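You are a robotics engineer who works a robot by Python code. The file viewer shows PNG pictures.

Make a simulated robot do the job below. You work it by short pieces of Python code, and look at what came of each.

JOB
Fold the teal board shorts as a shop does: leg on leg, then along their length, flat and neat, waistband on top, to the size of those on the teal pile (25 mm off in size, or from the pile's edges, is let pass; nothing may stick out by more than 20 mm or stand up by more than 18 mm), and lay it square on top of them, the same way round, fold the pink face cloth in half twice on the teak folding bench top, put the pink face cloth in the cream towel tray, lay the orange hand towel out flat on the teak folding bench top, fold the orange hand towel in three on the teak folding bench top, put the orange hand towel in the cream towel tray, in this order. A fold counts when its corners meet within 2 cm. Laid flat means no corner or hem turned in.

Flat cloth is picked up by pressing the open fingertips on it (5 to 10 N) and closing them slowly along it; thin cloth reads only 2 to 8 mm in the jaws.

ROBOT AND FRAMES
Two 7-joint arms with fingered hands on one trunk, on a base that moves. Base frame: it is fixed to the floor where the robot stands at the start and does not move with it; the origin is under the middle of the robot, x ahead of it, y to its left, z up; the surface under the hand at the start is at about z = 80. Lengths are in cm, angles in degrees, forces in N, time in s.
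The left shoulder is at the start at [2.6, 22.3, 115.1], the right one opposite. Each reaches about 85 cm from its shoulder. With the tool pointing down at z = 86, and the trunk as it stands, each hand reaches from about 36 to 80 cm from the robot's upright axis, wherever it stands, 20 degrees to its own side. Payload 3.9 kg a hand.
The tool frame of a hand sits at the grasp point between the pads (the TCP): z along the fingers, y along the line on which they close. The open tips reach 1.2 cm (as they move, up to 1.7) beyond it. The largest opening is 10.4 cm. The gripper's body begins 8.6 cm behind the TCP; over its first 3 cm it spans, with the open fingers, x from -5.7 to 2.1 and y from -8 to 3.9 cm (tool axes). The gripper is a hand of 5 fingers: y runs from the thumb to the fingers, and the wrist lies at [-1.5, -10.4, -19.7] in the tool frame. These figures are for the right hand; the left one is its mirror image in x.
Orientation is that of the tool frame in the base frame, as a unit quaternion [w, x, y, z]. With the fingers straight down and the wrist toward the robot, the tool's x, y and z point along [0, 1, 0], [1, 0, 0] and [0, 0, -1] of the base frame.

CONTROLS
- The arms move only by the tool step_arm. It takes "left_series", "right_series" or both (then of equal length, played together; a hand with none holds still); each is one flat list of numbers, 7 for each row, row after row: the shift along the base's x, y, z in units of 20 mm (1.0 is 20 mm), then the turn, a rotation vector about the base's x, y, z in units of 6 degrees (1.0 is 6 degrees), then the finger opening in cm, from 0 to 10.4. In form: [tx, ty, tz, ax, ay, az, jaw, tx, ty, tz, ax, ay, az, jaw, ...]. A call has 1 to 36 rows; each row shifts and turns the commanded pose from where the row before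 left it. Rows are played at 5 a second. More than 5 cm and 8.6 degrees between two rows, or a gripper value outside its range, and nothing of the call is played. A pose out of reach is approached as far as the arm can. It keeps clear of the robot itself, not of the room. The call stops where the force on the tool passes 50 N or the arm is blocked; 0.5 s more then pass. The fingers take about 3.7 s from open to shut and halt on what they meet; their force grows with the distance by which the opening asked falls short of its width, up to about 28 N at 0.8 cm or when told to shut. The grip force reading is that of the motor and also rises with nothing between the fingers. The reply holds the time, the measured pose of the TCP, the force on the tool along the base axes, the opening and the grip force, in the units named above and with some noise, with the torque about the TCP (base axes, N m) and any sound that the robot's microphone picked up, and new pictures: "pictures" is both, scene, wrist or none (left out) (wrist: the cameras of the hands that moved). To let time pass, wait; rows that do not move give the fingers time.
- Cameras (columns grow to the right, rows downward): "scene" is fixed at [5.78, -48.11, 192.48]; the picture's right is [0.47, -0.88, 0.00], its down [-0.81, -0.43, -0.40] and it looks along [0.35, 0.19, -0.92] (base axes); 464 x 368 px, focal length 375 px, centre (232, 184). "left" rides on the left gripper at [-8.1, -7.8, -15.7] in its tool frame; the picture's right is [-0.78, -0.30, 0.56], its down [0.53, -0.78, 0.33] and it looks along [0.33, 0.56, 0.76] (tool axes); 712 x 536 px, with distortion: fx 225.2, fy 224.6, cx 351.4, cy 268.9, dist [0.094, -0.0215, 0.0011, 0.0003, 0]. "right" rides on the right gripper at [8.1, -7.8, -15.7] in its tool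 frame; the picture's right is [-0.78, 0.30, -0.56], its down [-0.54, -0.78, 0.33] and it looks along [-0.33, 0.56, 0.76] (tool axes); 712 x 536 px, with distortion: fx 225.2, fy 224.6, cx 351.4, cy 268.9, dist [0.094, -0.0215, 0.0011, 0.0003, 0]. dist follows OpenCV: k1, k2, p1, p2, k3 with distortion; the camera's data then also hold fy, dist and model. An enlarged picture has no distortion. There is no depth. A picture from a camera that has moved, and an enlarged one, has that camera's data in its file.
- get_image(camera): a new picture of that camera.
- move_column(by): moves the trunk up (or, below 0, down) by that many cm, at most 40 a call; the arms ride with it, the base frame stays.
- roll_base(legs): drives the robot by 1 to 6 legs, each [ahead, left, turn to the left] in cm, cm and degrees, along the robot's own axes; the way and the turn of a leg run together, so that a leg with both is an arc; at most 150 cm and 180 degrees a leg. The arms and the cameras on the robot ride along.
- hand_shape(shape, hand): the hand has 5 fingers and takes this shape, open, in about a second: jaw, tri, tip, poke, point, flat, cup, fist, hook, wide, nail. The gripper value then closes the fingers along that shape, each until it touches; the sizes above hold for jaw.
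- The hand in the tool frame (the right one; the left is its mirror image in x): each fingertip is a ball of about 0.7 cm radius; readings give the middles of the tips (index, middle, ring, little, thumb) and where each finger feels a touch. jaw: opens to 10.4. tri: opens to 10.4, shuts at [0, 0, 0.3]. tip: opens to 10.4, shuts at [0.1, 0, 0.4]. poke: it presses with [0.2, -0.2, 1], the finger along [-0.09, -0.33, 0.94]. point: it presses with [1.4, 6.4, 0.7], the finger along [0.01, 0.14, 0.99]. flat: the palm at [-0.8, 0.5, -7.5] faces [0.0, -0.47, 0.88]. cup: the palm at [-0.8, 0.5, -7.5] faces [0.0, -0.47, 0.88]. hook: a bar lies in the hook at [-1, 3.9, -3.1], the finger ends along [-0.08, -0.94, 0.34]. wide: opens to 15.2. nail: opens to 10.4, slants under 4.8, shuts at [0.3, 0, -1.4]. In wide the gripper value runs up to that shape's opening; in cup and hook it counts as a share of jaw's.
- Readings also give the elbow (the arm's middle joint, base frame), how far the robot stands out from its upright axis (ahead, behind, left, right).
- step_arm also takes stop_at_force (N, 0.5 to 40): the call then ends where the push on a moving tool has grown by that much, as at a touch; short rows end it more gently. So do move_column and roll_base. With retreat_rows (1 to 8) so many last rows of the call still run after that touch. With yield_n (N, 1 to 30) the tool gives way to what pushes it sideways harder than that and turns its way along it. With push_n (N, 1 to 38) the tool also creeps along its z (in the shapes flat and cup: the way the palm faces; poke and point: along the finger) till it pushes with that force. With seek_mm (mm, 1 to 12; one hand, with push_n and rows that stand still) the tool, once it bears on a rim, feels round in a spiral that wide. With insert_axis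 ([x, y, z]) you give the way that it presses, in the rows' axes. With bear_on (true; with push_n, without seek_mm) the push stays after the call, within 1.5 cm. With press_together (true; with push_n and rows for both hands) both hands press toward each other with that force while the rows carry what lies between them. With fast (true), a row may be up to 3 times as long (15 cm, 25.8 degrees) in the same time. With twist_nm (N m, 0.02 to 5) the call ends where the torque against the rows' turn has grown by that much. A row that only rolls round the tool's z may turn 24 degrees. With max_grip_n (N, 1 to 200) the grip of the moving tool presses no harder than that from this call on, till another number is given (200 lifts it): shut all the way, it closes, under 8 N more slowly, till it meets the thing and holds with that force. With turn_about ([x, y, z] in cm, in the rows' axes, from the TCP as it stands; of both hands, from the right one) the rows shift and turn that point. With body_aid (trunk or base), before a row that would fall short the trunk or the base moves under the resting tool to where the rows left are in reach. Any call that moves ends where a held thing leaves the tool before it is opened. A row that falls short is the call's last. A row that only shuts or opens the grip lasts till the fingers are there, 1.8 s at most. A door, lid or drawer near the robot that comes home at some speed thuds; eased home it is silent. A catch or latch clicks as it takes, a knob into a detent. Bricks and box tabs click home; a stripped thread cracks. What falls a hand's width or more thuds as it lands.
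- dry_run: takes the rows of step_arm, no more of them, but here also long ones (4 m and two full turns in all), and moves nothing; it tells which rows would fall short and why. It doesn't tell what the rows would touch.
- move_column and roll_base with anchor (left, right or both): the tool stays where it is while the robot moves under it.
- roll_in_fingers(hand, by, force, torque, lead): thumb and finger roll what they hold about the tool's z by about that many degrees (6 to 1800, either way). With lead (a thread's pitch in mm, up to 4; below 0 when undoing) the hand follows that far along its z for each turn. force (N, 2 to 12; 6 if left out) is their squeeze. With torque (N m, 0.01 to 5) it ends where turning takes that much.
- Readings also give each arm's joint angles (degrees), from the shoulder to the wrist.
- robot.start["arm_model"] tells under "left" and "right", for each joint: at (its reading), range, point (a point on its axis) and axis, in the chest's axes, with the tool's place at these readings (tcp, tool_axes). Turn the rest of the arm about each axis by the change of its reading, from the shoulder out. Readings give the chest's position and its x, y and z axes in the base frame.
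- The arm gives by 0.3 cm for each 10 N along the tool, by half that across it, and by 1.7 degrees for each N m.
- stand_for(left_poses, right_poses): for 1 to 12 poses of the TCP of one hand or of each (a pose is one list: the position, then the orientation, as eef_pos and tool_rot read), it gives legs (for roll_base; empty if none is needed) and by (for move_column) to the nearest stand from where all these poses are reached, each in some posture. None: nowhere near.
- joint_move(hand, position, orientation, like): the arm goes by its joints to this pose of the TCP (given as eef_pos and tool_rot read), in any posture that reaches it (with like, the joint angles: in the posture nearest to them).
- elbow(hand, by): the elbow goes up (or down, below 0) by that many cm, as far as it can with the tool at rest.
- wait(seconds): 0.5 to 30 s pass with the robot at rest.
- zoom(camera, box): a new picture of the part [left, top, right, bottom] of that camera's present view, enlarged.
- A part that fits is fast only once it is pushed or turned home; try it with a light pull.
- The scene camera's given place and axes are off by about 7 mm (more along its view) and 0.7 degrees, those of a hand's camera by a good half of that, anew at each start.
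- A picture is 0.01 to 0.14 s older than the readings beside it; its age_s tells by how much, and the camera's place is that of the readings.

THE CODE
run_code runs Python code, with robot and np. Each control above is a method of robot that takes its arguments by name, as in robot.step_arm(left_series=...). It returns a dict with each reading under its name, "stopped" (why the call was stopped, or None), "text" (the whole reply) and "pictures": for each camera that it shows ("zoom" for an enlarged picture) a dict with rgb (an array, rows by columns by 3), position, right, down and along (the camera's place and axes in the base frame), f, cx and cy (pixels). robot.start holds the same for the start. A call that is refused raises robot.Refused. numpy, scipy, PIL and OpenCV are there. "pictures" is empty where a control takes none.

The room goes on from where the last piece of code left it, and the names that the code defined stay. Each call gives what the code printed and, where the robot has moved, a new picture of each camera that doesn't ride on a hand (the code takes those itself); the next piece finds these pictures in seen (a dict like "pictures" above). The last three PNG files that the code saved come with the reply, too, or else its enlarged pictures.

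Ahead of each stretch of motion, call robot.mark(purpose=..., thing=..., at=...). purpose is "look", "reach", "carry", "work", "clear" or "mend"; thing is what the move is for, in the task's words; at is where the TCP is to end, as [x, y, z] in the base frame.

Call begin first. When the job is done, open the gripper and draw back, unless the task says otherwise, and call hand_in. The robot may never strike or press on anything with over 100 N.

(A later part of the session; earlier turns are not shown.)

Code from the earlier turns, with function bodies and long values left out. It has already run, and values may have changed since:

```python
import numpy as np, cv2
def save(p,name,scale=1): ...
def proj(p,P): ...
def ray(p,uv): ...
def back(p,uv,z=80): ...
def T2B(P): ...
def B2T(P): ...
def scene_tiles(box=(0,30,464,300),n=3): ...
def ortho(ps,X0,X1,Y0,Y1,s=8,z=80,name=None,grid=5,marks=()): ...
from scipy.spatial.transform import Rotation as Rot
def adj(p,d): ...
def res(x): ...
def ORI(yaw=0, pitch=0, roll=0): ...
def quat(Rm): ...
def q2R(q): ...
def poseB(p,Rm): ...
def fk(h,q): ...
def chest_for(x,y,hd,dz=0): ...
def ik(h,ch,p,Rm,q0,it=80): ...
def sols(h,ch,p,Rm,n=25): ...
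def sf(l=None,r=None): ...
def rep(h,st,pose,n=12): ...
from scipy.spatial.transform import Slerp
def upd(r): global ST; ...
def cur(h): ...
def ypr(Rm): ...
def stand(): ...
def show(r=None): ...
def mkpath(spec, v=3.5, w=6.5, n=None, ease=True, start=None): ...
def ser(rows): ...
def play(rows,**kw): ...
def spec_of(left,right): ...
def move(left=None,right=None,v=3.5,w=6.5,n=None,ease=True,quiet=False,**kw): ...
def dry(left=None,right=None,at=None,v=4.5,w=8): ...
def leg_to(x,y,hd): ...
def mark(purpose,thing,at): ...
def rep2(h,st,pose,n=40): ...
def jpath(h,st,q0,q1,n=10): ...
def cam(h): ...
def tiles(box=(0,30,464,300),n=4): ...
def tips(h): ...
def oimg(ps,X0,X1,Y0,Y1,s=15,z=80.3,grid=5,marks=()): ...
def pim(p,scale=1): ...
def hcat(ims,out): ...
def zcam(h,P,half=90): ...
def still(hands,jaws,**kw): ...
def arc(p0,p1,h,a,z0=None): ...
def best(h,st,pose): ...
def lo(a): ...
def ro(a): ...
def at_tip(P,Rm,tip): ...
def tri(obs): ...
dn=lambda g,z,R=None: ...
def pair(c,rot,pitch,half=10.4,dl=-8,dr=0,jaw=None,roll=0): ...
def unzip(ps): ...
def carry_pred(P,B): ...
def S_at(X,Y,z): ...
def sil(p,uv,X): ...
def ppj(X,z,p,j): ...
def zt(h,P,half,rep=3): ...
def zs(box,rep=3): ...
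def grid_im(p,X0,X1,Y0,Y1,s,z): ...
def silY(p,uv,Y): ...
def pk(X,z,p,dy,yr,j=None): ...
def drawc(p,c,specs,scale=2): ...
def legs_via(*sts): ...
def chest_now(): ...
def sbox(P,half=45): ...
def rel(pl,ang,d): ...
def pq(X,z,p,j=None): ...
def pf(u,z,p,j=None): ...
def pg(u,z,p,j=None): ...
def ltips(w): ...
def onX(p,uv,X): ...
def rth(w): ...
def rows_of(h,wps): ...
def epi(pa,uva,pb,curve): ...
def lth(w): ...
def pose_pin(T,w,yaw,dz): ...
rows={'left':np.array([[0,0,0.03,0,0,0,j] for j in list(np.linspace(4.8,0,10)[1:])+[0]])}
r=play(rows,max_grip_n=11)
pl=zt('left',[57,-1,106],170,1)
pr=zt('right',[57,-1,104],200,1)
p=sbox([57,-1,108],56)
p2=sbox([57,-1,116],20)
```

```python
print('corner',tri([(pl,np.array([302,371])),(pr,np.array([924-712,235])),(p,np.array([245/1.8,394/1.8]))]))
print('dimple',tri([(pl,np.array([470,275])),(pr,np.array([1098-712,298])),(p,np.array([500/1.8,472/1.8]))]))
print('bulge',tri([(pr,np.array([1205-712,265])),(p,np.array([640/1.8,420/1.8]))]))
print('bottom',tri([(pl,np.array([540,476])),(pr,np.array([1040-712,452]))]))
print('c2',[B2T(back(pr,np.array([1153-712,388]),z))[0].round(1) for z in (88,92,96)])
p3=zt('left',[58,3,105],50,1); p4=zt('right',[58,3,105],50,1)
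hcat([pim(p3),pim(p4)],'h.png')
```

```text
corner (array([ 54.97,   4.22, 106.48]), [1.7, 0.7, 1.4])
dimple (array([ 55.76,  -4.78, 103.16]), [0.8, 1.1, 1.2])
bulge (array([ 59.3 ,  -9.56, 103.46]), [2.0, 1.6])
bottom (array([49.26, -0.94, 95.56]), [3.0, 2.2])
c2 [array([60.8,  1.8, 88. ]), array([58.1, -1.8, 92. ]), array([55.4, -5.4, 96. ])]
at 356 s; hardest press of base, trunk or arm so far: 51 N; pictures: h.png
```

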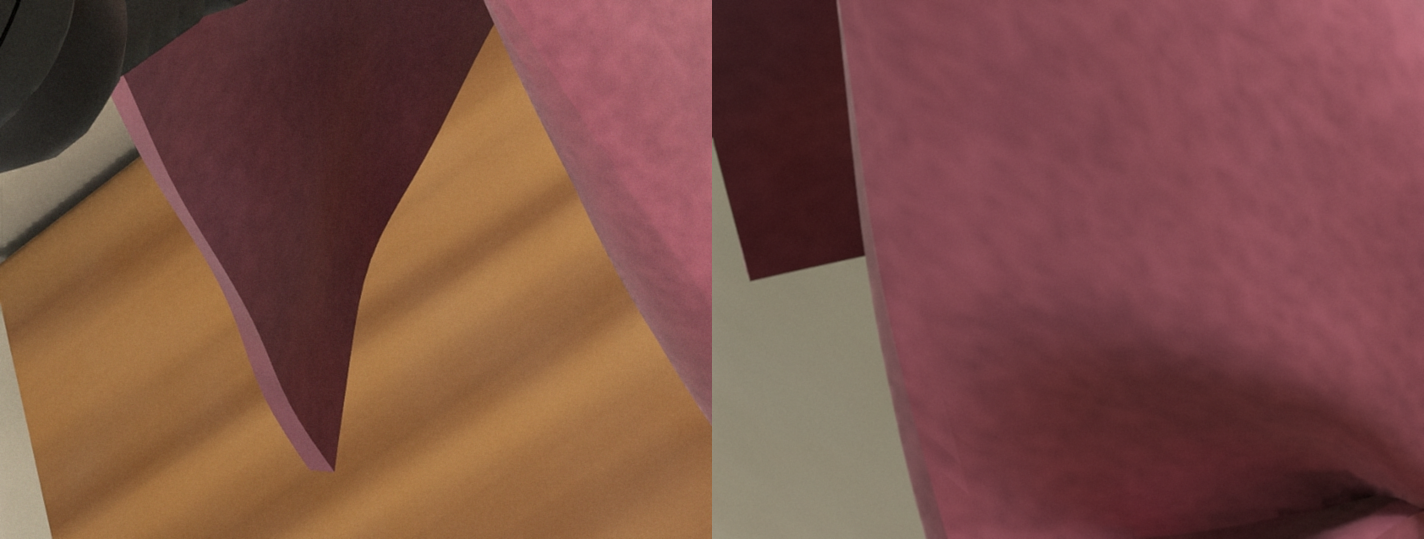

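```python
st=(*stand(),0)
for yaw in (35,45,55,65):
    print(yaw,best('left',st,(np.array([60,-3,116]),ORI(yaw,12,0))))
for o in ((-60,0,72),(-50,0,72),(-40,0,72),(-50,0,60)):
    print(o,best('right',st,(np.array([54.5,-1.5,107]),ORI(*o))))
dry(left=[([60,-3,116],ORI(50,12,0))],right=[([49,-5,107],ORI(-52,0,68))])
```

```text
35 (np.float64(20.987840787073054), array([120.93,   2.05, -98.22,  68.26,  69.06, -94.01,  88.08]), array([ 29.43,  14.23, 130.02]))
45 (np.float64(14.652936228632086), array([ 120.2 ,   -3.08,  -98.61,   60.53,   68.99, -100.35,   92.38]), array([ 29.88,  11.33, 129.54]))
55 (np.float64(9.104188321686578), array([ 119.19,   -8.81,  -99.29,   50.59,   68.9 , -105.9 ,   95.3 ]), array([ 30.13,   8.1 , 128.78]))
65 (np.float64(4.710587248685002), array([ 117.77,  -15.87, -100.61,   36.9 ,   68.44, -110.29,   96.04]), array([ 30.06,   4.16, 127.57]))
(-60, 0, 72) (np.float64(13.974205379263408), array([ 130.72,   -9.03, -131.71,  107.22,   54.52,  -86.4 , -141.51]), array([ 32.  , -22.97, 133.59]))
(-50, 0, 72) (np.float64(20.533634468819518), array([ 43.04,  -2.47, -47.3 , 113.17, -31.91, -93.02, 121.82]), array([ 28.26, -27.39,  90.88]))
(-40, 0, 72) (np.float64(26.886915445812747), array([ 45.16,   5.72, -47.06, 117.11, -18.26, -87.  , 122.11]), array([ 29.87, -31.89,  91.67]))
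(-50, 0, 60) (np.float64(9.449374000840379), array([  51.34,   -3.32,  -47.25,  110.35,  -22.15, -105.55,  115.91]), array([ 31.39, -26.43,  94.34]))
rows 8 every row is in reach
at 356 s; hardest press of base, trunk or arm so far: 51 N; pictures: scene
```

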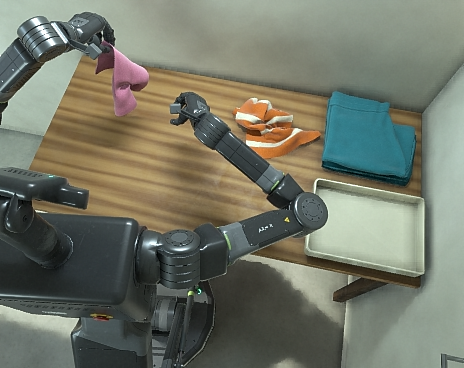

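```python
print(best('left',st,(np.array([59,-1,115]),ORI(48,25,0))))
mark('mend','pink face cloth',[47,-4,106.5])
move(left=[([59,-1,115.5],ORI(48,25,0),0)],right=[([46.5,-4.5,106.5],ORI(-52,0,70),3.8)],v=2.0,w=4.5)
robot.wait(seconds=1.0)
pl=zt('left',[56,0,108],150,1); pr=zt('right',[55,0,106],130,1)
hcat([pim(pl),pim(pr)],'h.png')
p=sbox([55,-1,108],50)
hcat([pim(p,2)],'s.png')
```

```text
(np.float64(4.554009443312552), array([ 114.15,   -0.26,  -94.39,   72.61,   50.37, -110.45,   98.73]), array([ 31.08,  13.11, 126.57]))
stopped: None
t 360.0 stand [  0.76 -11.91   8.4 ] chest z 115.43
left [ 59.    -0.94 115.54] ypr [47.9 25.  -0. ] w 0.8 gf 11.1 F [-0.3  0.1 -0.4] elb [ 31.  13. 126.] q [ 112    1  -91   73   47 -112   97]
right [ 46.49  -4.41 106.55] ypr [-52.1   0.1  69.7] w 3.9 gf 0.1 F [ 0.5 -0.4  0.2] elb [ 31. -31.  93.] q [  49    4  -62  127  -30 -115  130]
at 361 s; hardest press of base, trunk or arm so far: 51 N; pictures: scene, h.png, s.png
```

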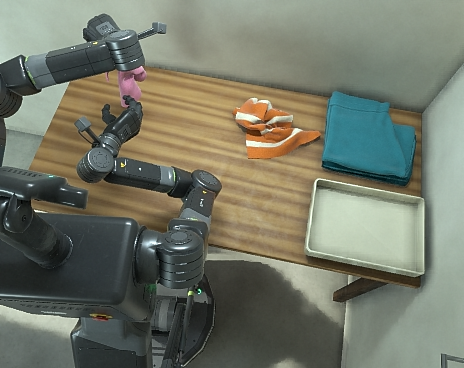

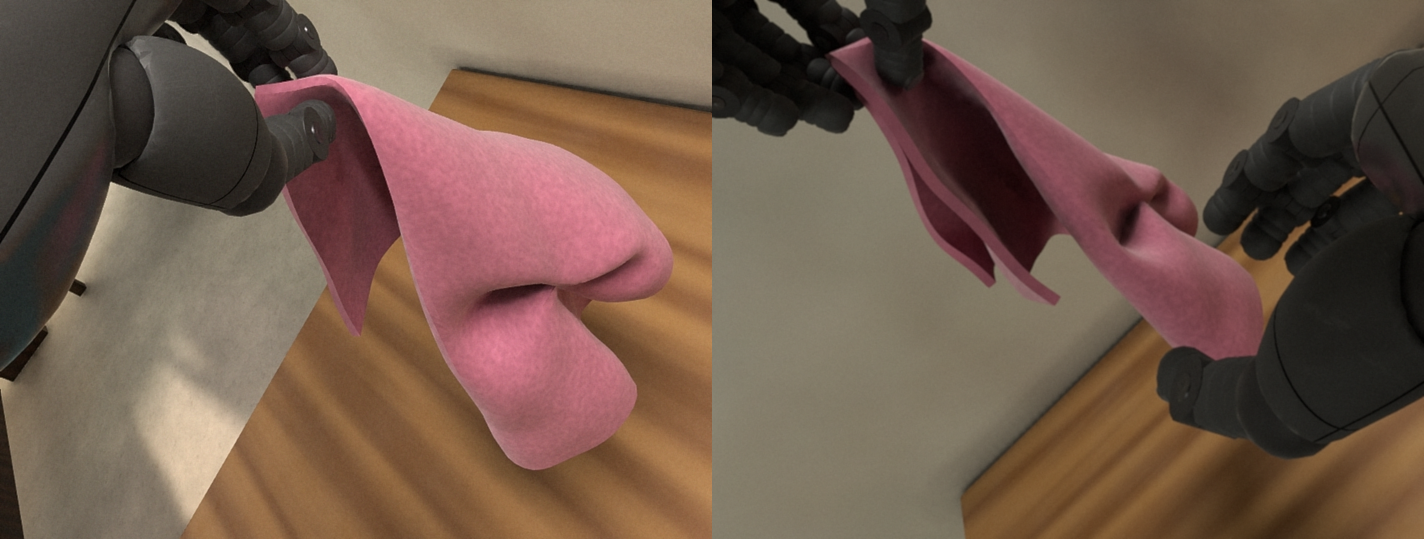

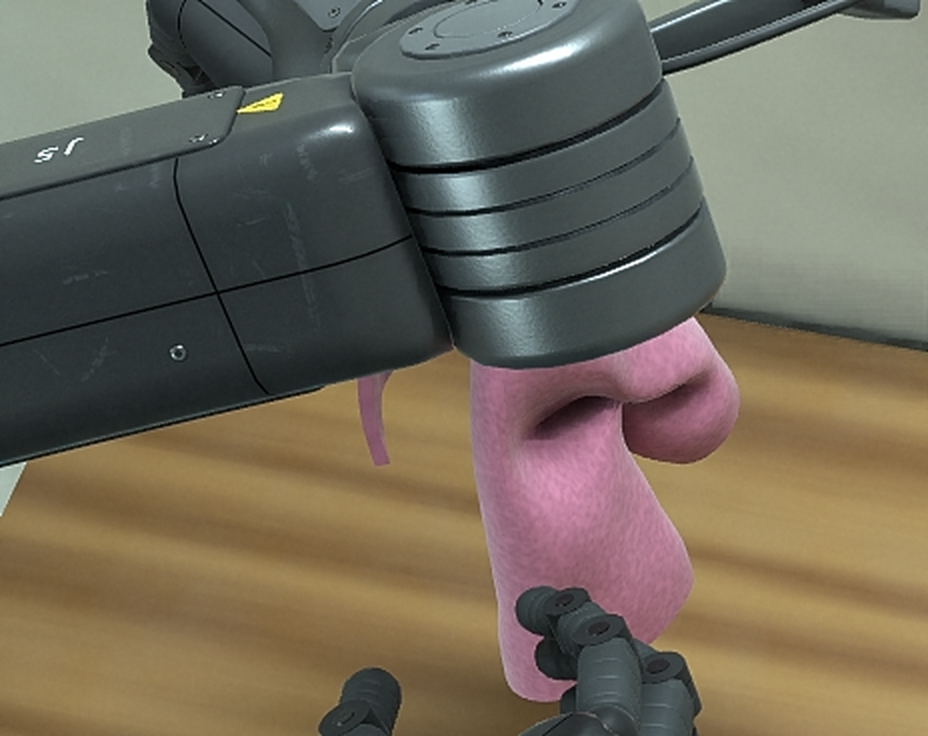

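```python
C,e=tri([(pl,np.array([360,335])),(pr,np.array([1057-712,301])),(p,np.array([382/2,463/2]))]); print(C,e)
cl=[(290,190),(320,262),(345,310),(360,335)]
for uv in [(1030-712,283),(1000-712,255),(960-712,210)]: print(uv,epi(pr,uv,pl,cl)[:2])
cl2=[(362,333),(370,295),(383,258),(400,237)]
for uv in [(1033-712,268),(1045-712,245),(1060-712,234)]: print('far edge',uv,epi(pr,uv,pl,cl2)[:2])
o=B2T(pr['position']); d=B2T(ray(pr,np.array([993-712,284]))[0]); d/=np.linalg.norm(d)
print('L4 ray',[(o+d*s).round(1) for s in (24,26,28,30)], np.linalg.norm(C-o))
print('crease',tri([(pl,np.array([440,345])),(p,np.array([478/2,480/2]))]))
pr2=zt('right',C,40,1); hcat([pim(pr2)],'h.png')
```

```text
[ 54.01   0.65 105.64] [6.2, 2.4, 2.6]
(318, 283) (array([ 54.39,   0.75, 106.82]), [0.1, 0.1])
(288, 255) (array([ 54.93,   0.74, 108.33]), [0.2, 0.3])
(248, 210) (array([ 55.7 ,   0.51, 110.46]), [0.4, 0.5])
far edge (321, 268) (array([ 55.32,   0.45, 106.7 ]), [0.0, 0.1])
far edge (333, 245) (array([ 54.32,  -0.78, 107.63]), [0.2, 0.3])
far edge (348, 234) (array([ 54.28,  -1.27, 107.77]), [8.1, 9.0])
L4 ray [array([ 52.6,   1. , 108.8]), array([ 54.3,   1.6, 107.9]), array([ 56. ,   2.1, 107. ]), array([ 57.7,   2.7, 106.2])] 26.610580268254708
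crease (array([ 55.59,  -1.2 , 103.33]), [4.5, 2.8])
at 361 s; hardest press of base, trunk or arm so far: 51 N; pictures: h.png
```

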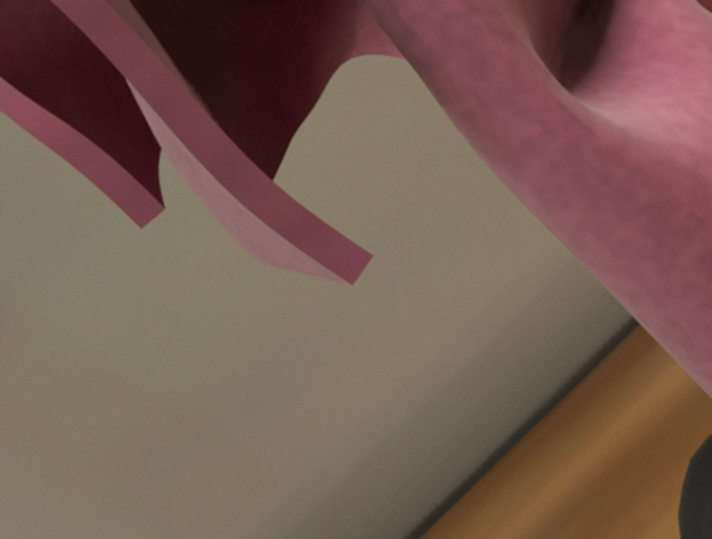

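```python
prA=pr2
Rm=ORI(-56,0,70); G=np.array([54.9,0.7,106.2])
mark('mend','pink face cloth',G)
move(right=[(G-Rm[:,2]*3.2,Rm,2.6)],v=2)
pr2=zt('right',C,50,1); pl=zt('left',C,60,1); hcat([pim(pr2),pim(pl)],'h.png')
p=sbox(C,18); hcat([pim(p,1.6)],'s.png'); print(tips('right'))
```

```text
stopped: None
t 363.2 stand [  0.76 -11.91   8.4 ] chest z 115.53
left [ 59.    -0.93 115.55] ypr [47.9 25.  -0. ] w 0.8 gf 11.9 F [-0.3 -0.1 -0.2] elb [ 31.  13. 126.] q [ 112    1  -91   73   47 -112   97]
right [ 52.45  -1.05 107.34] ypr [-55.8  -0.   70. ] w 2.69 gf 0.0 F [ 0.4 -0.   0.2] elb [ 32. -28.  95.] q [  53   -1  -59  112  -28 -109  133]
[[ 53.99  -2.35 107.63]
 [ 53.56  -2.65 106.2 ]
 [ 52.87  -3.31 104.91]
 [ 51.54  -4.45 103.77]
 [ 51.46   0.81 107.3 ]]
at 363 s; hardest press of base, trunk or arm so far: 51 N; pictures: scene, h.png, s.png
```

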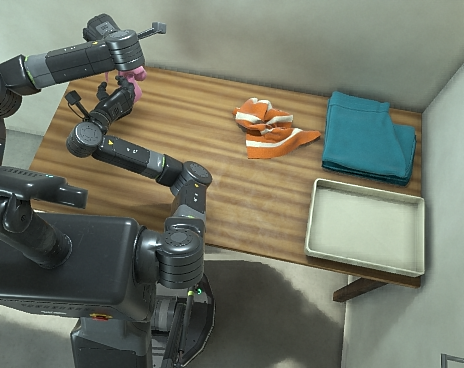

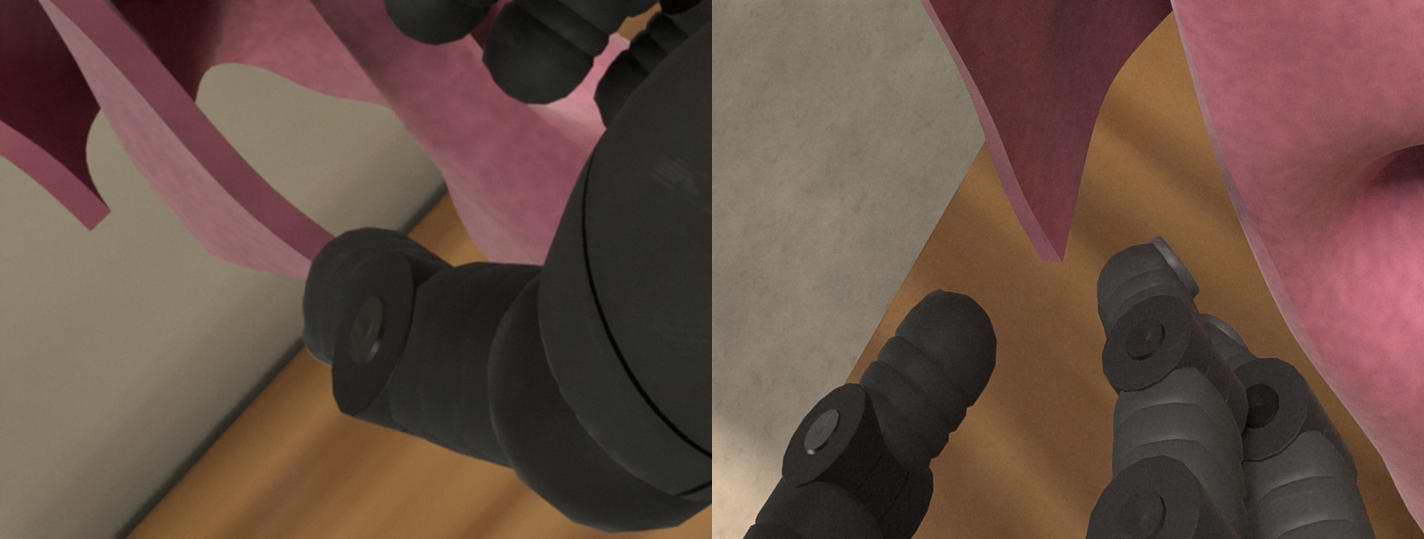

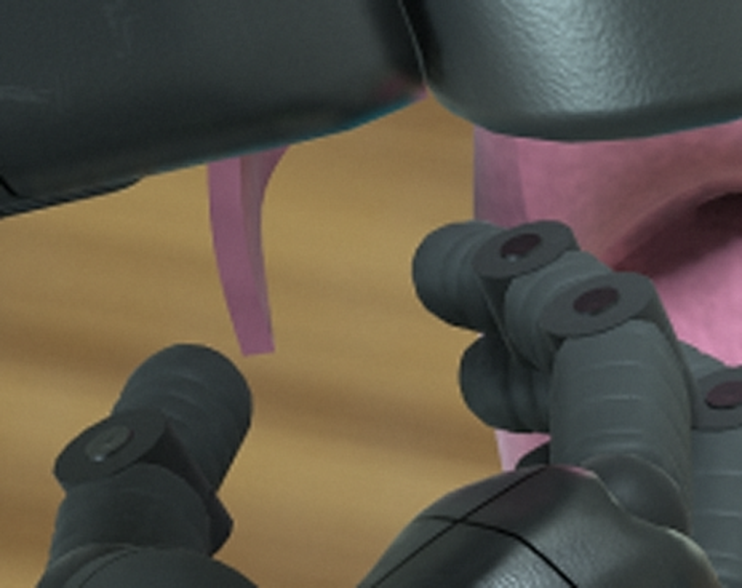

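```python
print('L4',tri([(prA,np.array([153,218])),(pr2,np.array([100,221]))]))
print('L3',tri([(pl,np.array([1053-712,262])),(p,np.array([260/1.6,353/1.6]))]), tri([(pl,np.array([1053-712,262])),(prA,np.array([362,270]))]))
print('far-edge low pt',tri([(prA,np.array([258,260])),(pr2,np.array([215,256]))]))
```

```text
L4 (array([ 59.34,   3.25, 105.32]), [2.2, 2.1])
L3 (array([ 53.88,   0.82, 105.77]), [15.6, 11.7]) (array([ 53.9 ,   0.72, 105.83]), [17.9, 22.8])
far-edge low pt (array([ 57.36,   2.23, 104.76]), [2.5, 2.4])
at 363 s; hardest press of base, trunk or arm so far: 51 N; pictures: none, as the robot has not moved
```

```python
G=np.array([55.4,1.1,106.7])
move(right=[(G,Rm,2.4)],n=4,quiet=True)
r=still(['right'],[1.8,1.2,0.6,0,0,0],max_grip_n=12); show(r)
pr2=zt('right',G,70,1); pl=zt('left',G,70,1); hcat([pim(pr2),pim(pl)],'h.png')
```

```text
stopped: None
t 367.0 stand [  0.76 -11.91   8.4 ] chest z 115.5
left [ 59.    -0.93 115.54] ypr [47.9 25.  -0. ] w 0.8 gf 11.5 F [-0.3  0.1 -0.7] elb [ 31.  13. 126.] q [ 112    1  -91   73   47 -112   97]
right [ 55.37   1.05 106.68] ypr [-55.9  -0.   70. ] w 0.74 gf 11.9 F [ 0.5 -0.4  0.6] elb [ 33. -27.  97.] q [  57   -1  -61  103  -24 -105  138]
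at 368 s; hardest press of base, trunk or arm so far: 51 N; pictures: scene, h.png
```

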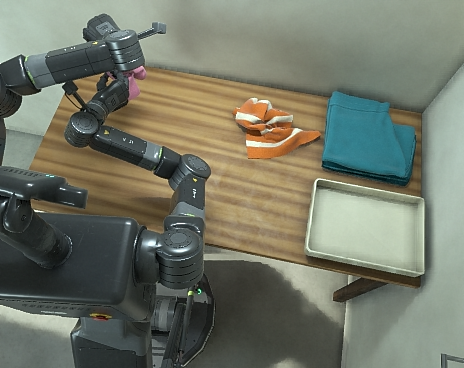

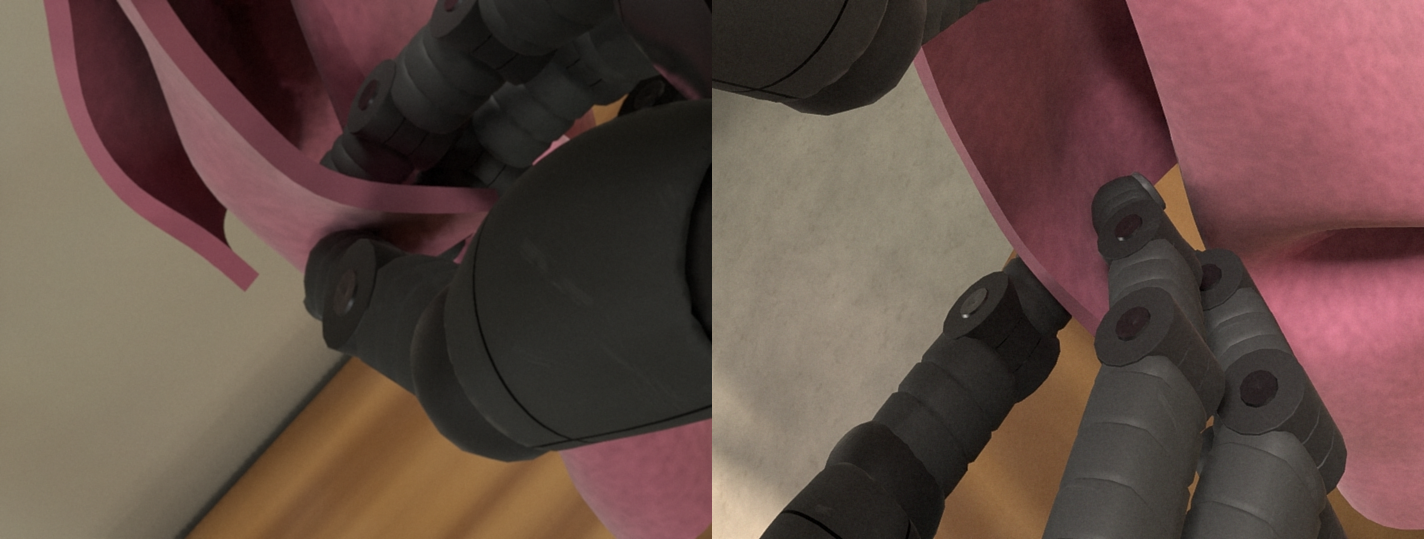

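```python
mark('mend','pink face cloth',[56,-10,125])
LW=[([58.5,1.5,117.5],ORI(38,22,0),2.6),([53,14,117],ORI(10,15,-10),3.5),([46,12,106],ORI(35,3,-52),3.5)]
RW=[([55.2,-1.5,107.5],ORI(-50,0,66),0),([55.5,-7,114],ORI(-25,8,42),0),([56,-10,125],ORI(0,20,12),0)]
dry(left=LW,right=RW)
still(['left'],[0.9,1.6,2.2])
move(left=LW,right=RW,v=2.8,w=7)
robot.wait(seconds=1.0)
pl=zt('left',[56,-8,105],230,1); pr=zt('right',[56,-8,108],200,1)
hcat([pim(pl),pim(pr)],'h.png')
p=sbox([56,-8,108],60)
hcat([pim(p,2)],'s.png')
```

```text
rows 12 every row is in reach
stopped: None
t 373.4 stand [  0.76 -11.91   8.4 ] chest z 115.47
left [ 46.03  12.04 106.  ] ypr [ 35.3   2.7 -51.9] w 3.52 gf 0.1 F [ 0.  -0.2  0.1] elb [  8.  42. 114.] q [ 83  71 -76 134  41 -54 122]
right [ 55.97  -9.9  125.05] ypr [-0.3 20.  12.5] w 0.77 gf 11.4 F [ 0.6 -0.4  0.2] elb [ 39. -37. 118.] q [  95   16  -44   98   38 -108   61]
at 376 s; hardest press of base, trunk or arm so far: 51 N; pictures: scene, h.png, s.png
```

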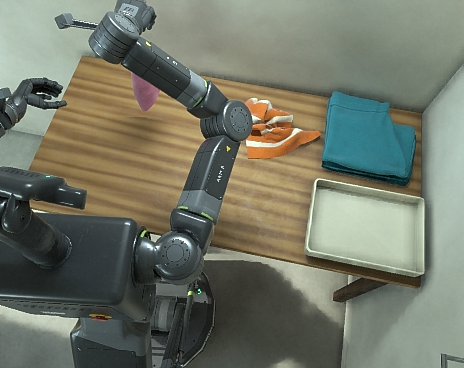

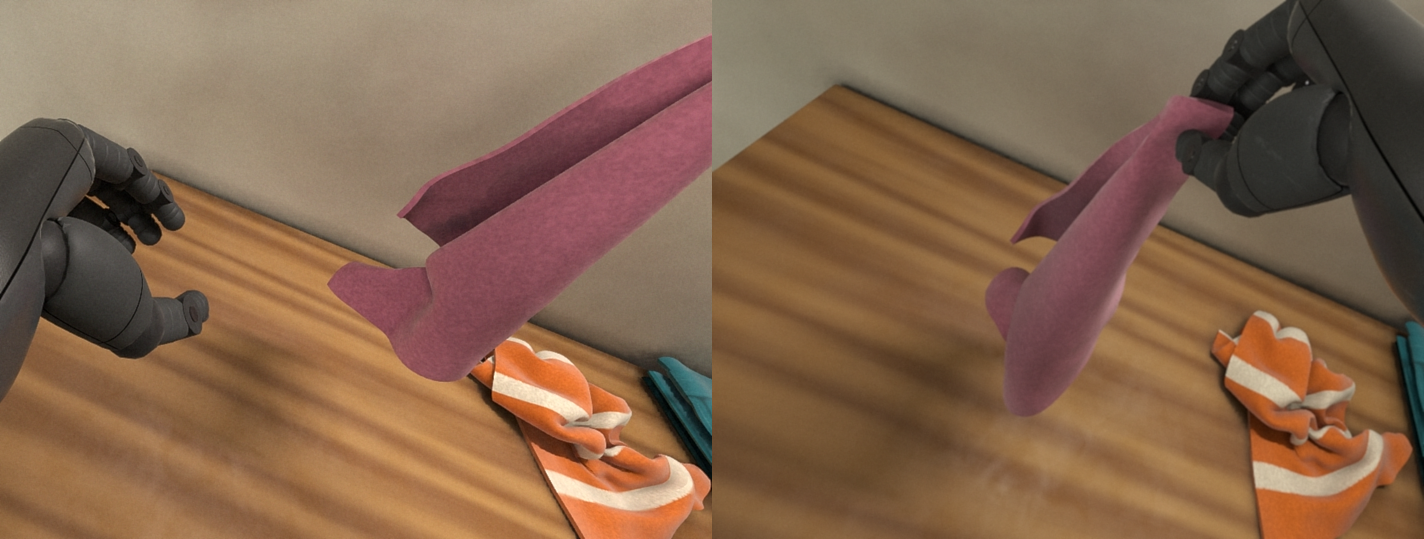

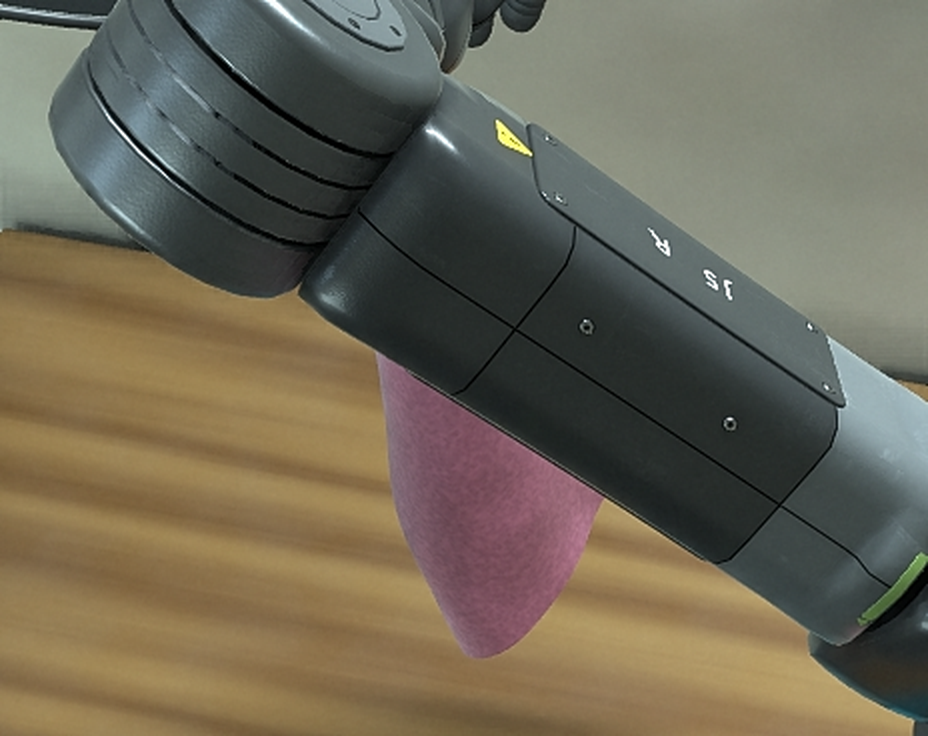

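```python
C,e=tri([(pl,np.array([400,216])),(pr,np.array([1012-712,241]))]); print(C,e,np.linalg.norm(C-cur('right')[0]))
print('low',tri([(pl,np.array([330,283])),(pr,np.array([988-712,300]))]))
pl=zt('left',C,60,1); pr=zt('right',C,45,1)
hcat([pim(pl),pim(pr)],'h.png')
```

```text
[ 59.28  -3.88 104.98] [5.1, 5.2] 21.209392470245493
low (array([58.75, -4.01, 95.28]), [6.7, 7.2])
at 378 s; hardest press of base, trunk or arm so far: 51 N; pictures: h.png
```

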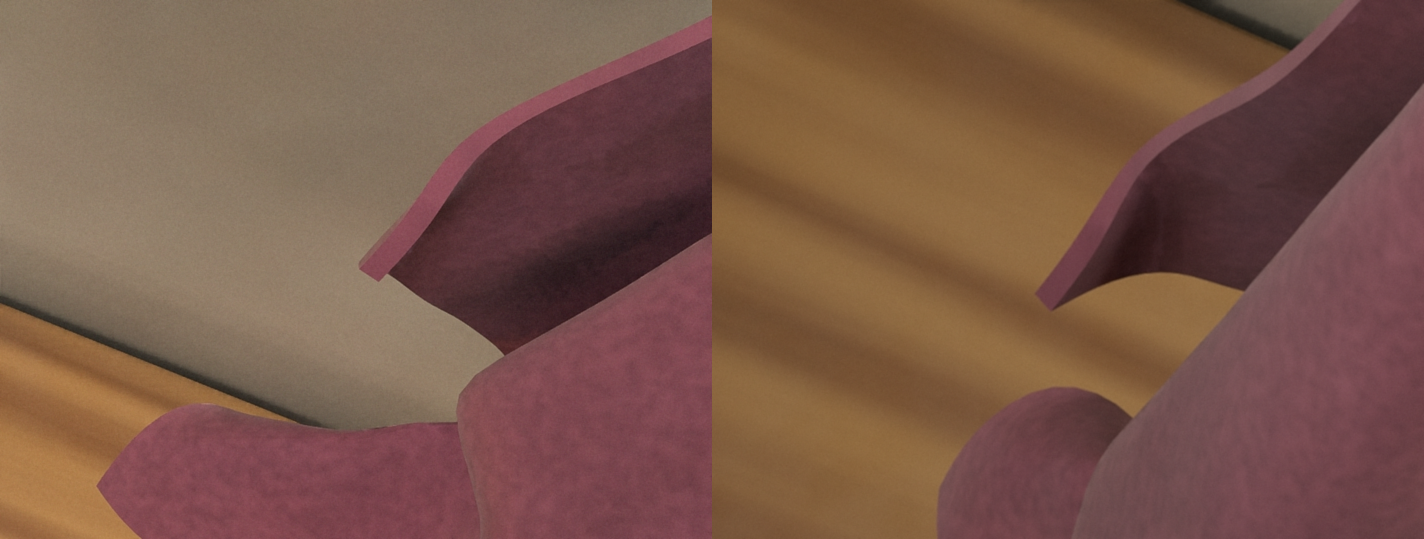

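```python
C,e=tri([(pl,np.array([370,274])),(pr,np.array([1044-712,302]))]); print(C,e, B2T(pl['position']))
cr=[(x-712,y) for x,y in [(1044,302),(1080,255),(1115,200),(1150,152),(1200,118),(1270,80),(1310,40),(1345,3)]]
for uv in [(410,225),(450,175),(490,135),(560,95),(700,33)]: print('side',uv,epi(pl,uv,pr,cr)[:2])
cr=[(x-712,y) for x,y in [(1053,309),(1085,290),(1120,276),(1160,272),(1200,279),(1243,291)]]
for uv in [(400,284),(430,305),(470,327),(503,353)]: print('bot',uv,epi(pl,uv,pr,cr)[:2])
```

```text
[ 58.88  -3.81 104.88] [7.9, 9.2] [ 34.74  13.08 121.64]
side (410, 225) (array([ 59.93,  -4.14, 105.79]), [0.1, 0.2])
side (450, 175) (array([ 60.48,  -4.29, 106.89]), [0.3, 0.3])
side (490, 135) (array([ 61.37,  -4.82, 107.59]), [0.0, 0.3])
side (560, 95) (array([ 61.98,  -5.63, 108.65]), [0.3, 0.3])
side (700, 33) (array([ 60.82,  -5.79, 111.31]), [0.0, 0.3])
bot (400, 284) (array([ 58.95,  -4.31, 105.01]), [0.0, 0.3])
bot (430, 305) (array([ 60.98,  -6.66, 103.39]), [0.3, 0.5])
bot (470, 327) (array([ 60.62,  -7.15, 103.71]), [12.6, 15.0])
bot (503, 353) (array([ 60.09,  -7.33, 104.09]), [30.2, 35.5])
at 378 s; hardest press of base, trunk or arm so far: 51 N; pictures: none, as the robot has not moved
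```

```python
Rm=ORI(48,-6,-68); G=np.array([60.15,-4.8,105.4])
print(best('left',(*stand(),0),(G,Rm)))
dry(left=[(G-Rm[:,2]*5,Rm),(G,Rm)])
mark('mend','pink face cloth',G)
move(left=[(G-Rm[:,2]*4.5,Rm,3.0)],v=2.8)
pl=zt('left',C,80,1); pr=zt('right',C,55,1); hcat([pim(pl),pim(pr)],'h.png'); print(tips('left'))
```

```text
(np.float64(36.489191009513675), array([ 58.41,  18.09, -52.49, 107.51,   7.31, -75.51, 129.92]), array([25.55, 23.16, 97.94]))
rows 5 every row is in reach
stopped: None
t 380.3 stand [  0.76 -11.91   8.4 ] chest z 115.45
left [ 57.18  -1.99 107.07] ypr [ 48.1  -5.6 -68.1] w 3.14 gf 0.0 F [-0.3  0.2  0.2] elb [ 25.  31. 109.] q [ 79  34 -76 116  18 -73 152]
right [ 56.04 -10.06 125.02] ypr [-0.3 20.  12.5] w 0.77 gf 11.7 F [ 0.6 -0.4  0. ] elb [ 39. -37. 118.] q [  95   16  -44   98   38 -108   61]
[[ 59.09  -0.77 107.3 ]
 [ 58.6   -0.3  105.69]
 [ 57.86   0.   104.33]
 [ 56.62   1.34 103.34]
 [ 55.75  -3.88 107.28]]
at 381 s; hardest press of base, trunk or arm so far: 51 N; pictures: scene, h.png
```

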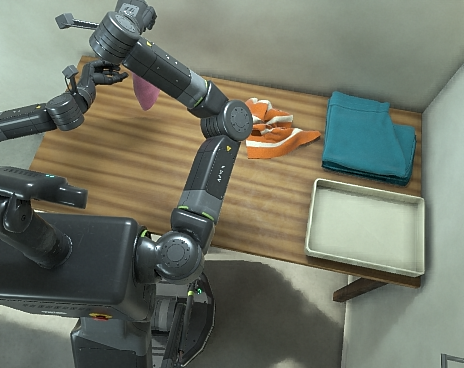

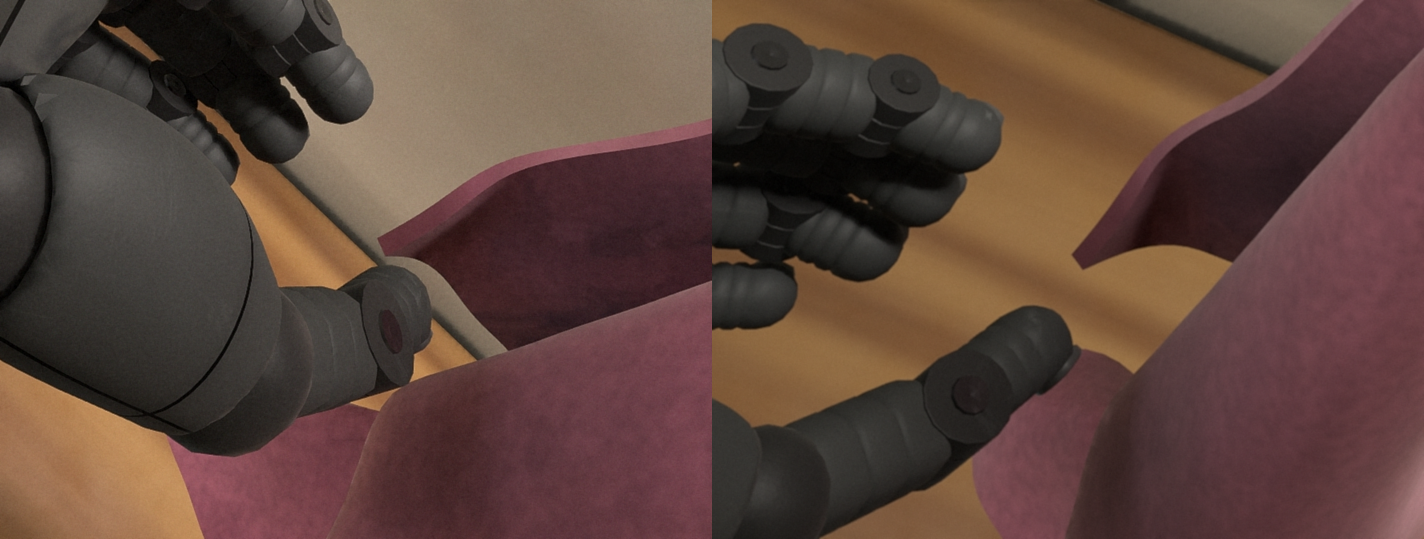

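```python
C2,e=tri([(pl,np.array([382,246])),(pr,np.array([1078-712,262]))]); print(C2,e)
G=np.array([60.15,-4.8,105.4])+np.clip(C2-C,-0.6,0.6); print(G)
move(left=[(G,Rm,2.6)],n=5,quiet=True)
r=still(['left'],[2.0,1.4,0.7,0,0,0],max_grip_n=12); show(r)
pl=zt('left',G,80,1); pr=zt('right',G,55,1); hcat([pim(pl),pim(pr)],'h.png')
```

```text
[ 59.24  -3.87 105.21] [10.0, 10.3]
[ 60.51  -4.86 105.73]
stopped: None
t 386.2 stand [  0.76 -11.91   8.4 ] chest z 115.45
left [ 60.51  -4.79 105.71] ypr [ 48.1  -6.  -67.7] w 0.54 gf 12.3 F [-0.3  0.4 -0.2] elb [ 27.  28. 108.] q [ 78  27 -76 107  16 -71 151]
right [ 56.06 -10.07 125.02] ypr [-0.3 20.  12.5] w 0.77 gf 12.1 F [ 0.6 -0.1  0.2] elb [ 39. -37. 118.] q [  95   16  -44   98   38 -108   61]
at 386 s; hardest press of base, trunk or arm so far: 51 N; pictures: scene, h.png
```

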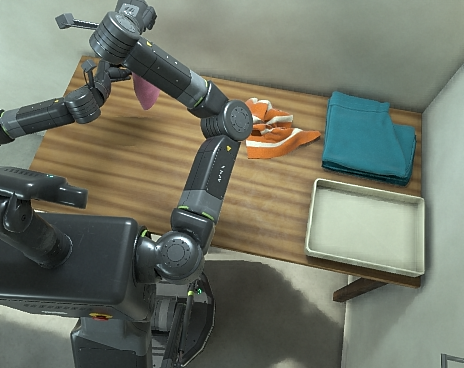

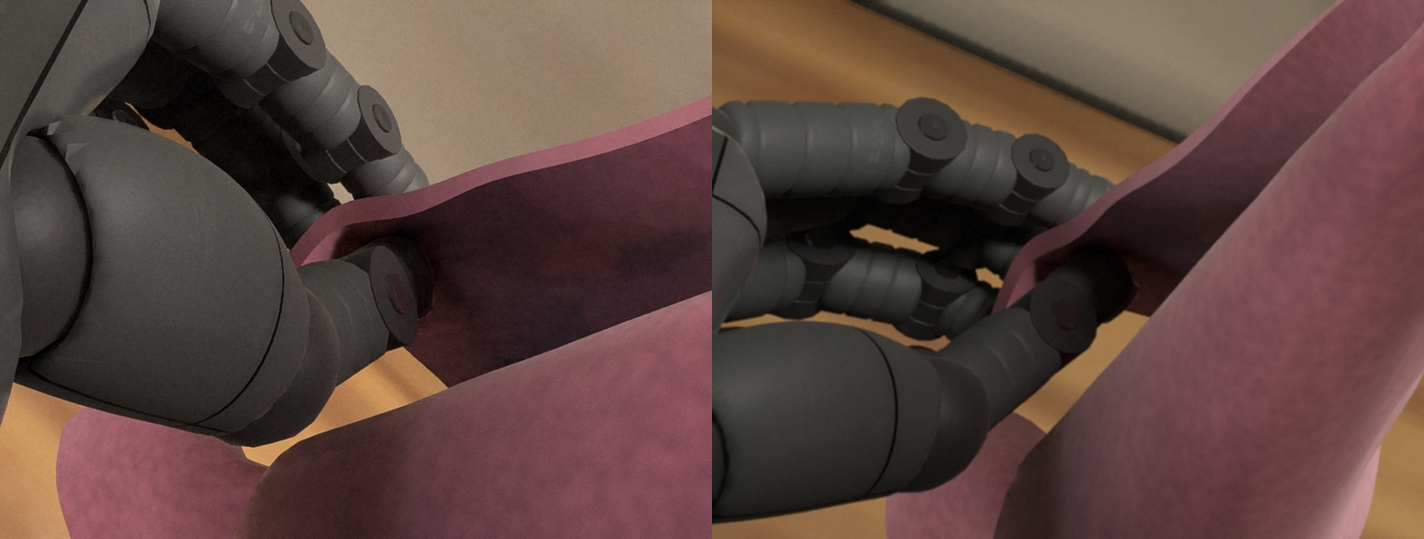

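```python
def level(mid1,d1,L1,Rl1,Rr1,n=4,bump=0):
    (pL,RL),(pR,RR)=cur('left'),cur('right'); m0=(pL+pR)/2; v=pL-pR; L0=np.linalg.norm(v); d0=v/L0; d1=np.array(d1,float)/np.linalg.norm(d1)
    ax=np.cross(d0,d1); ang=np.arctan2(np.linalg.norm(ax),d0@d1); ax/=np.linalg.norm(ax)+1e-9
    sl=Slerp([0,1],Rot.from_matrix([RL,Rl1])); sr=Slerp([0,1],Rot.from_matrix([RR,Rr1])); LW=[];RW=[]
    for s in np.linspace(0,1,n+1)[1:]:
        d=Rot.from_rotvec(ax*ang*s).apply(d0); m=m0+(np.array(mid1)-m0)*s+[0,0,bump*np.sin(np.pi*s)]; L=L0+(L1-L0)*s
        LW.append((m+d*L/2,sl(s).as_matrix(),0)); RW.append((m-d*L/2,sr(s).as_matrix(),0))
    return LW,RW
LW,RW=level([60,-6,113],[0,1,0],21.0,ORI(-12,12,-8),ORI(12,12,8))
dry(left=LW,right=RW)
mark('mend','pink face cloth',LW[-1][0])
move(left=LW,right=RW,v=2.5,w=7)
robot.wait(seconds=0.8)
pl=zt('left',[60,-6,102],230,1); pr=zt('right',[60,-6,102],230,1)
hcat([pim(pl),pim(pr)],'h.png')
p=sbox([60,-6,102],60)
hcat([pim(p,2)],'s.png')
```

```text
rows 11 every row is in reach
stopped: None
t 390.4 stand [  0.76 -11.91   8.4 ] chest z 115.57
left [ 59.99   4.43 113.01] ypr [-12.   11.6  -8.1] w 0.26 gf 12.2 F [-0.2 -0.3 -0.1] elb [ 24.  31. 124.] q [111  34 -90  86  82 -56  40]
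right [ 59.98 -16.42 113.05] ypr [12.  11.8  8. ] w 0.77 gf 12.3 F [ 0.4 -0.1  0.2] elb [ 37. -45. 111.] q [ 81  31 -44 100  48 -93  47]
at 391 s; hardest press of base, trunk or arm so far: 51 N; pictures: scene, h.png, s.png
```

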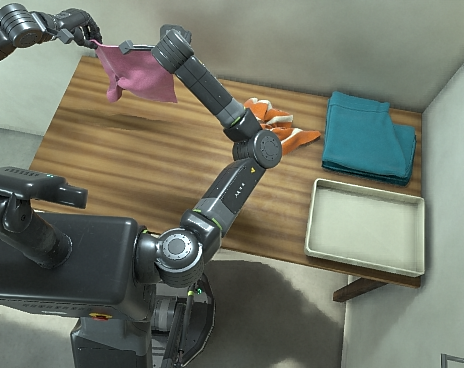

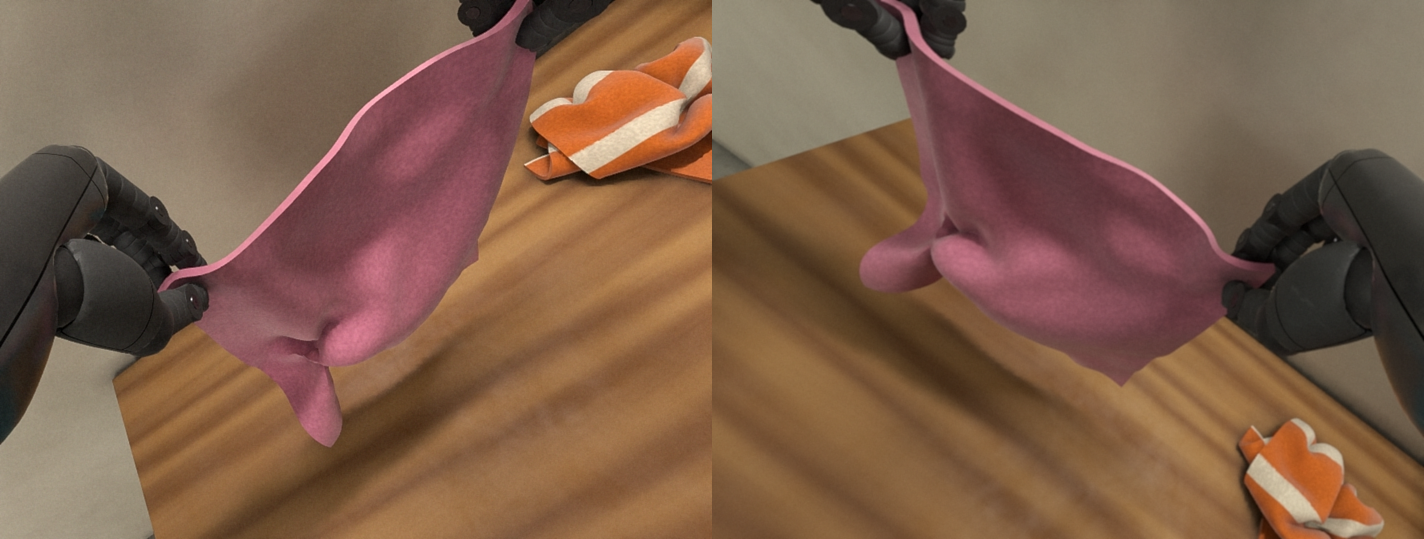

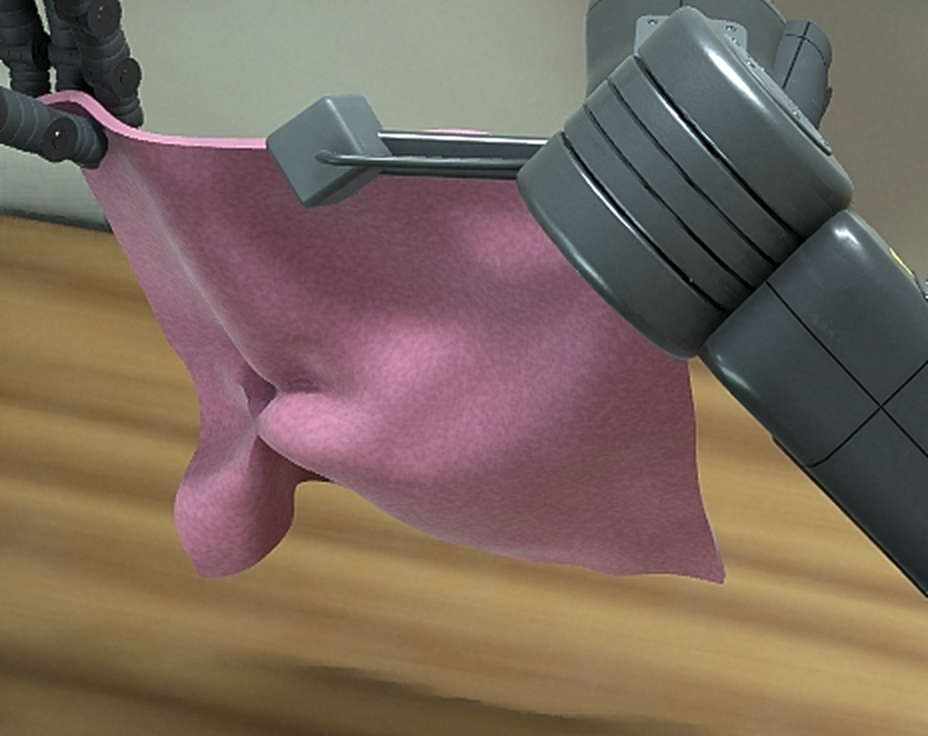

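```python
S,e=tri([(pl,np.array([315,350])),(pr,np.array([945-712,230])),(p,np.array([262/2,405/2]))]); print(S,e)
print('lobe',tri([(pl,np.array([330,446])),(pr,np.array([880-712,290])),(p,np.array([205/2,577/2]))]))
print('RC',tri([(pl,np.array([476,261])),(pr,np.array([1122-712,385])),(p,np.array([723/2,582/2]))]))
pl=zt('left',S+[0,0,-2],60,1); pr=zt('right',S+[0,0,-2],60,1)
hcat([pim(pl),pim(pr)],'h.png')
p=sbox(S+[0,0,-2],26)
hcat([pim(p,2)],'s.png')
```

```text
[ 58.81   0.79 100.65] [1.6, 4.1, 3.6]
lobe (array([55.81,  4.44, 91.8 ]), [3.4, 6.5, 3.5])
RC (array([ 61.21, -15.83,  90.14]), [2.1, 2.2, 0.8])
at 391 s; hardest press of base, trunk or arm so far: 51 N; pictures: h.png, s.png
```

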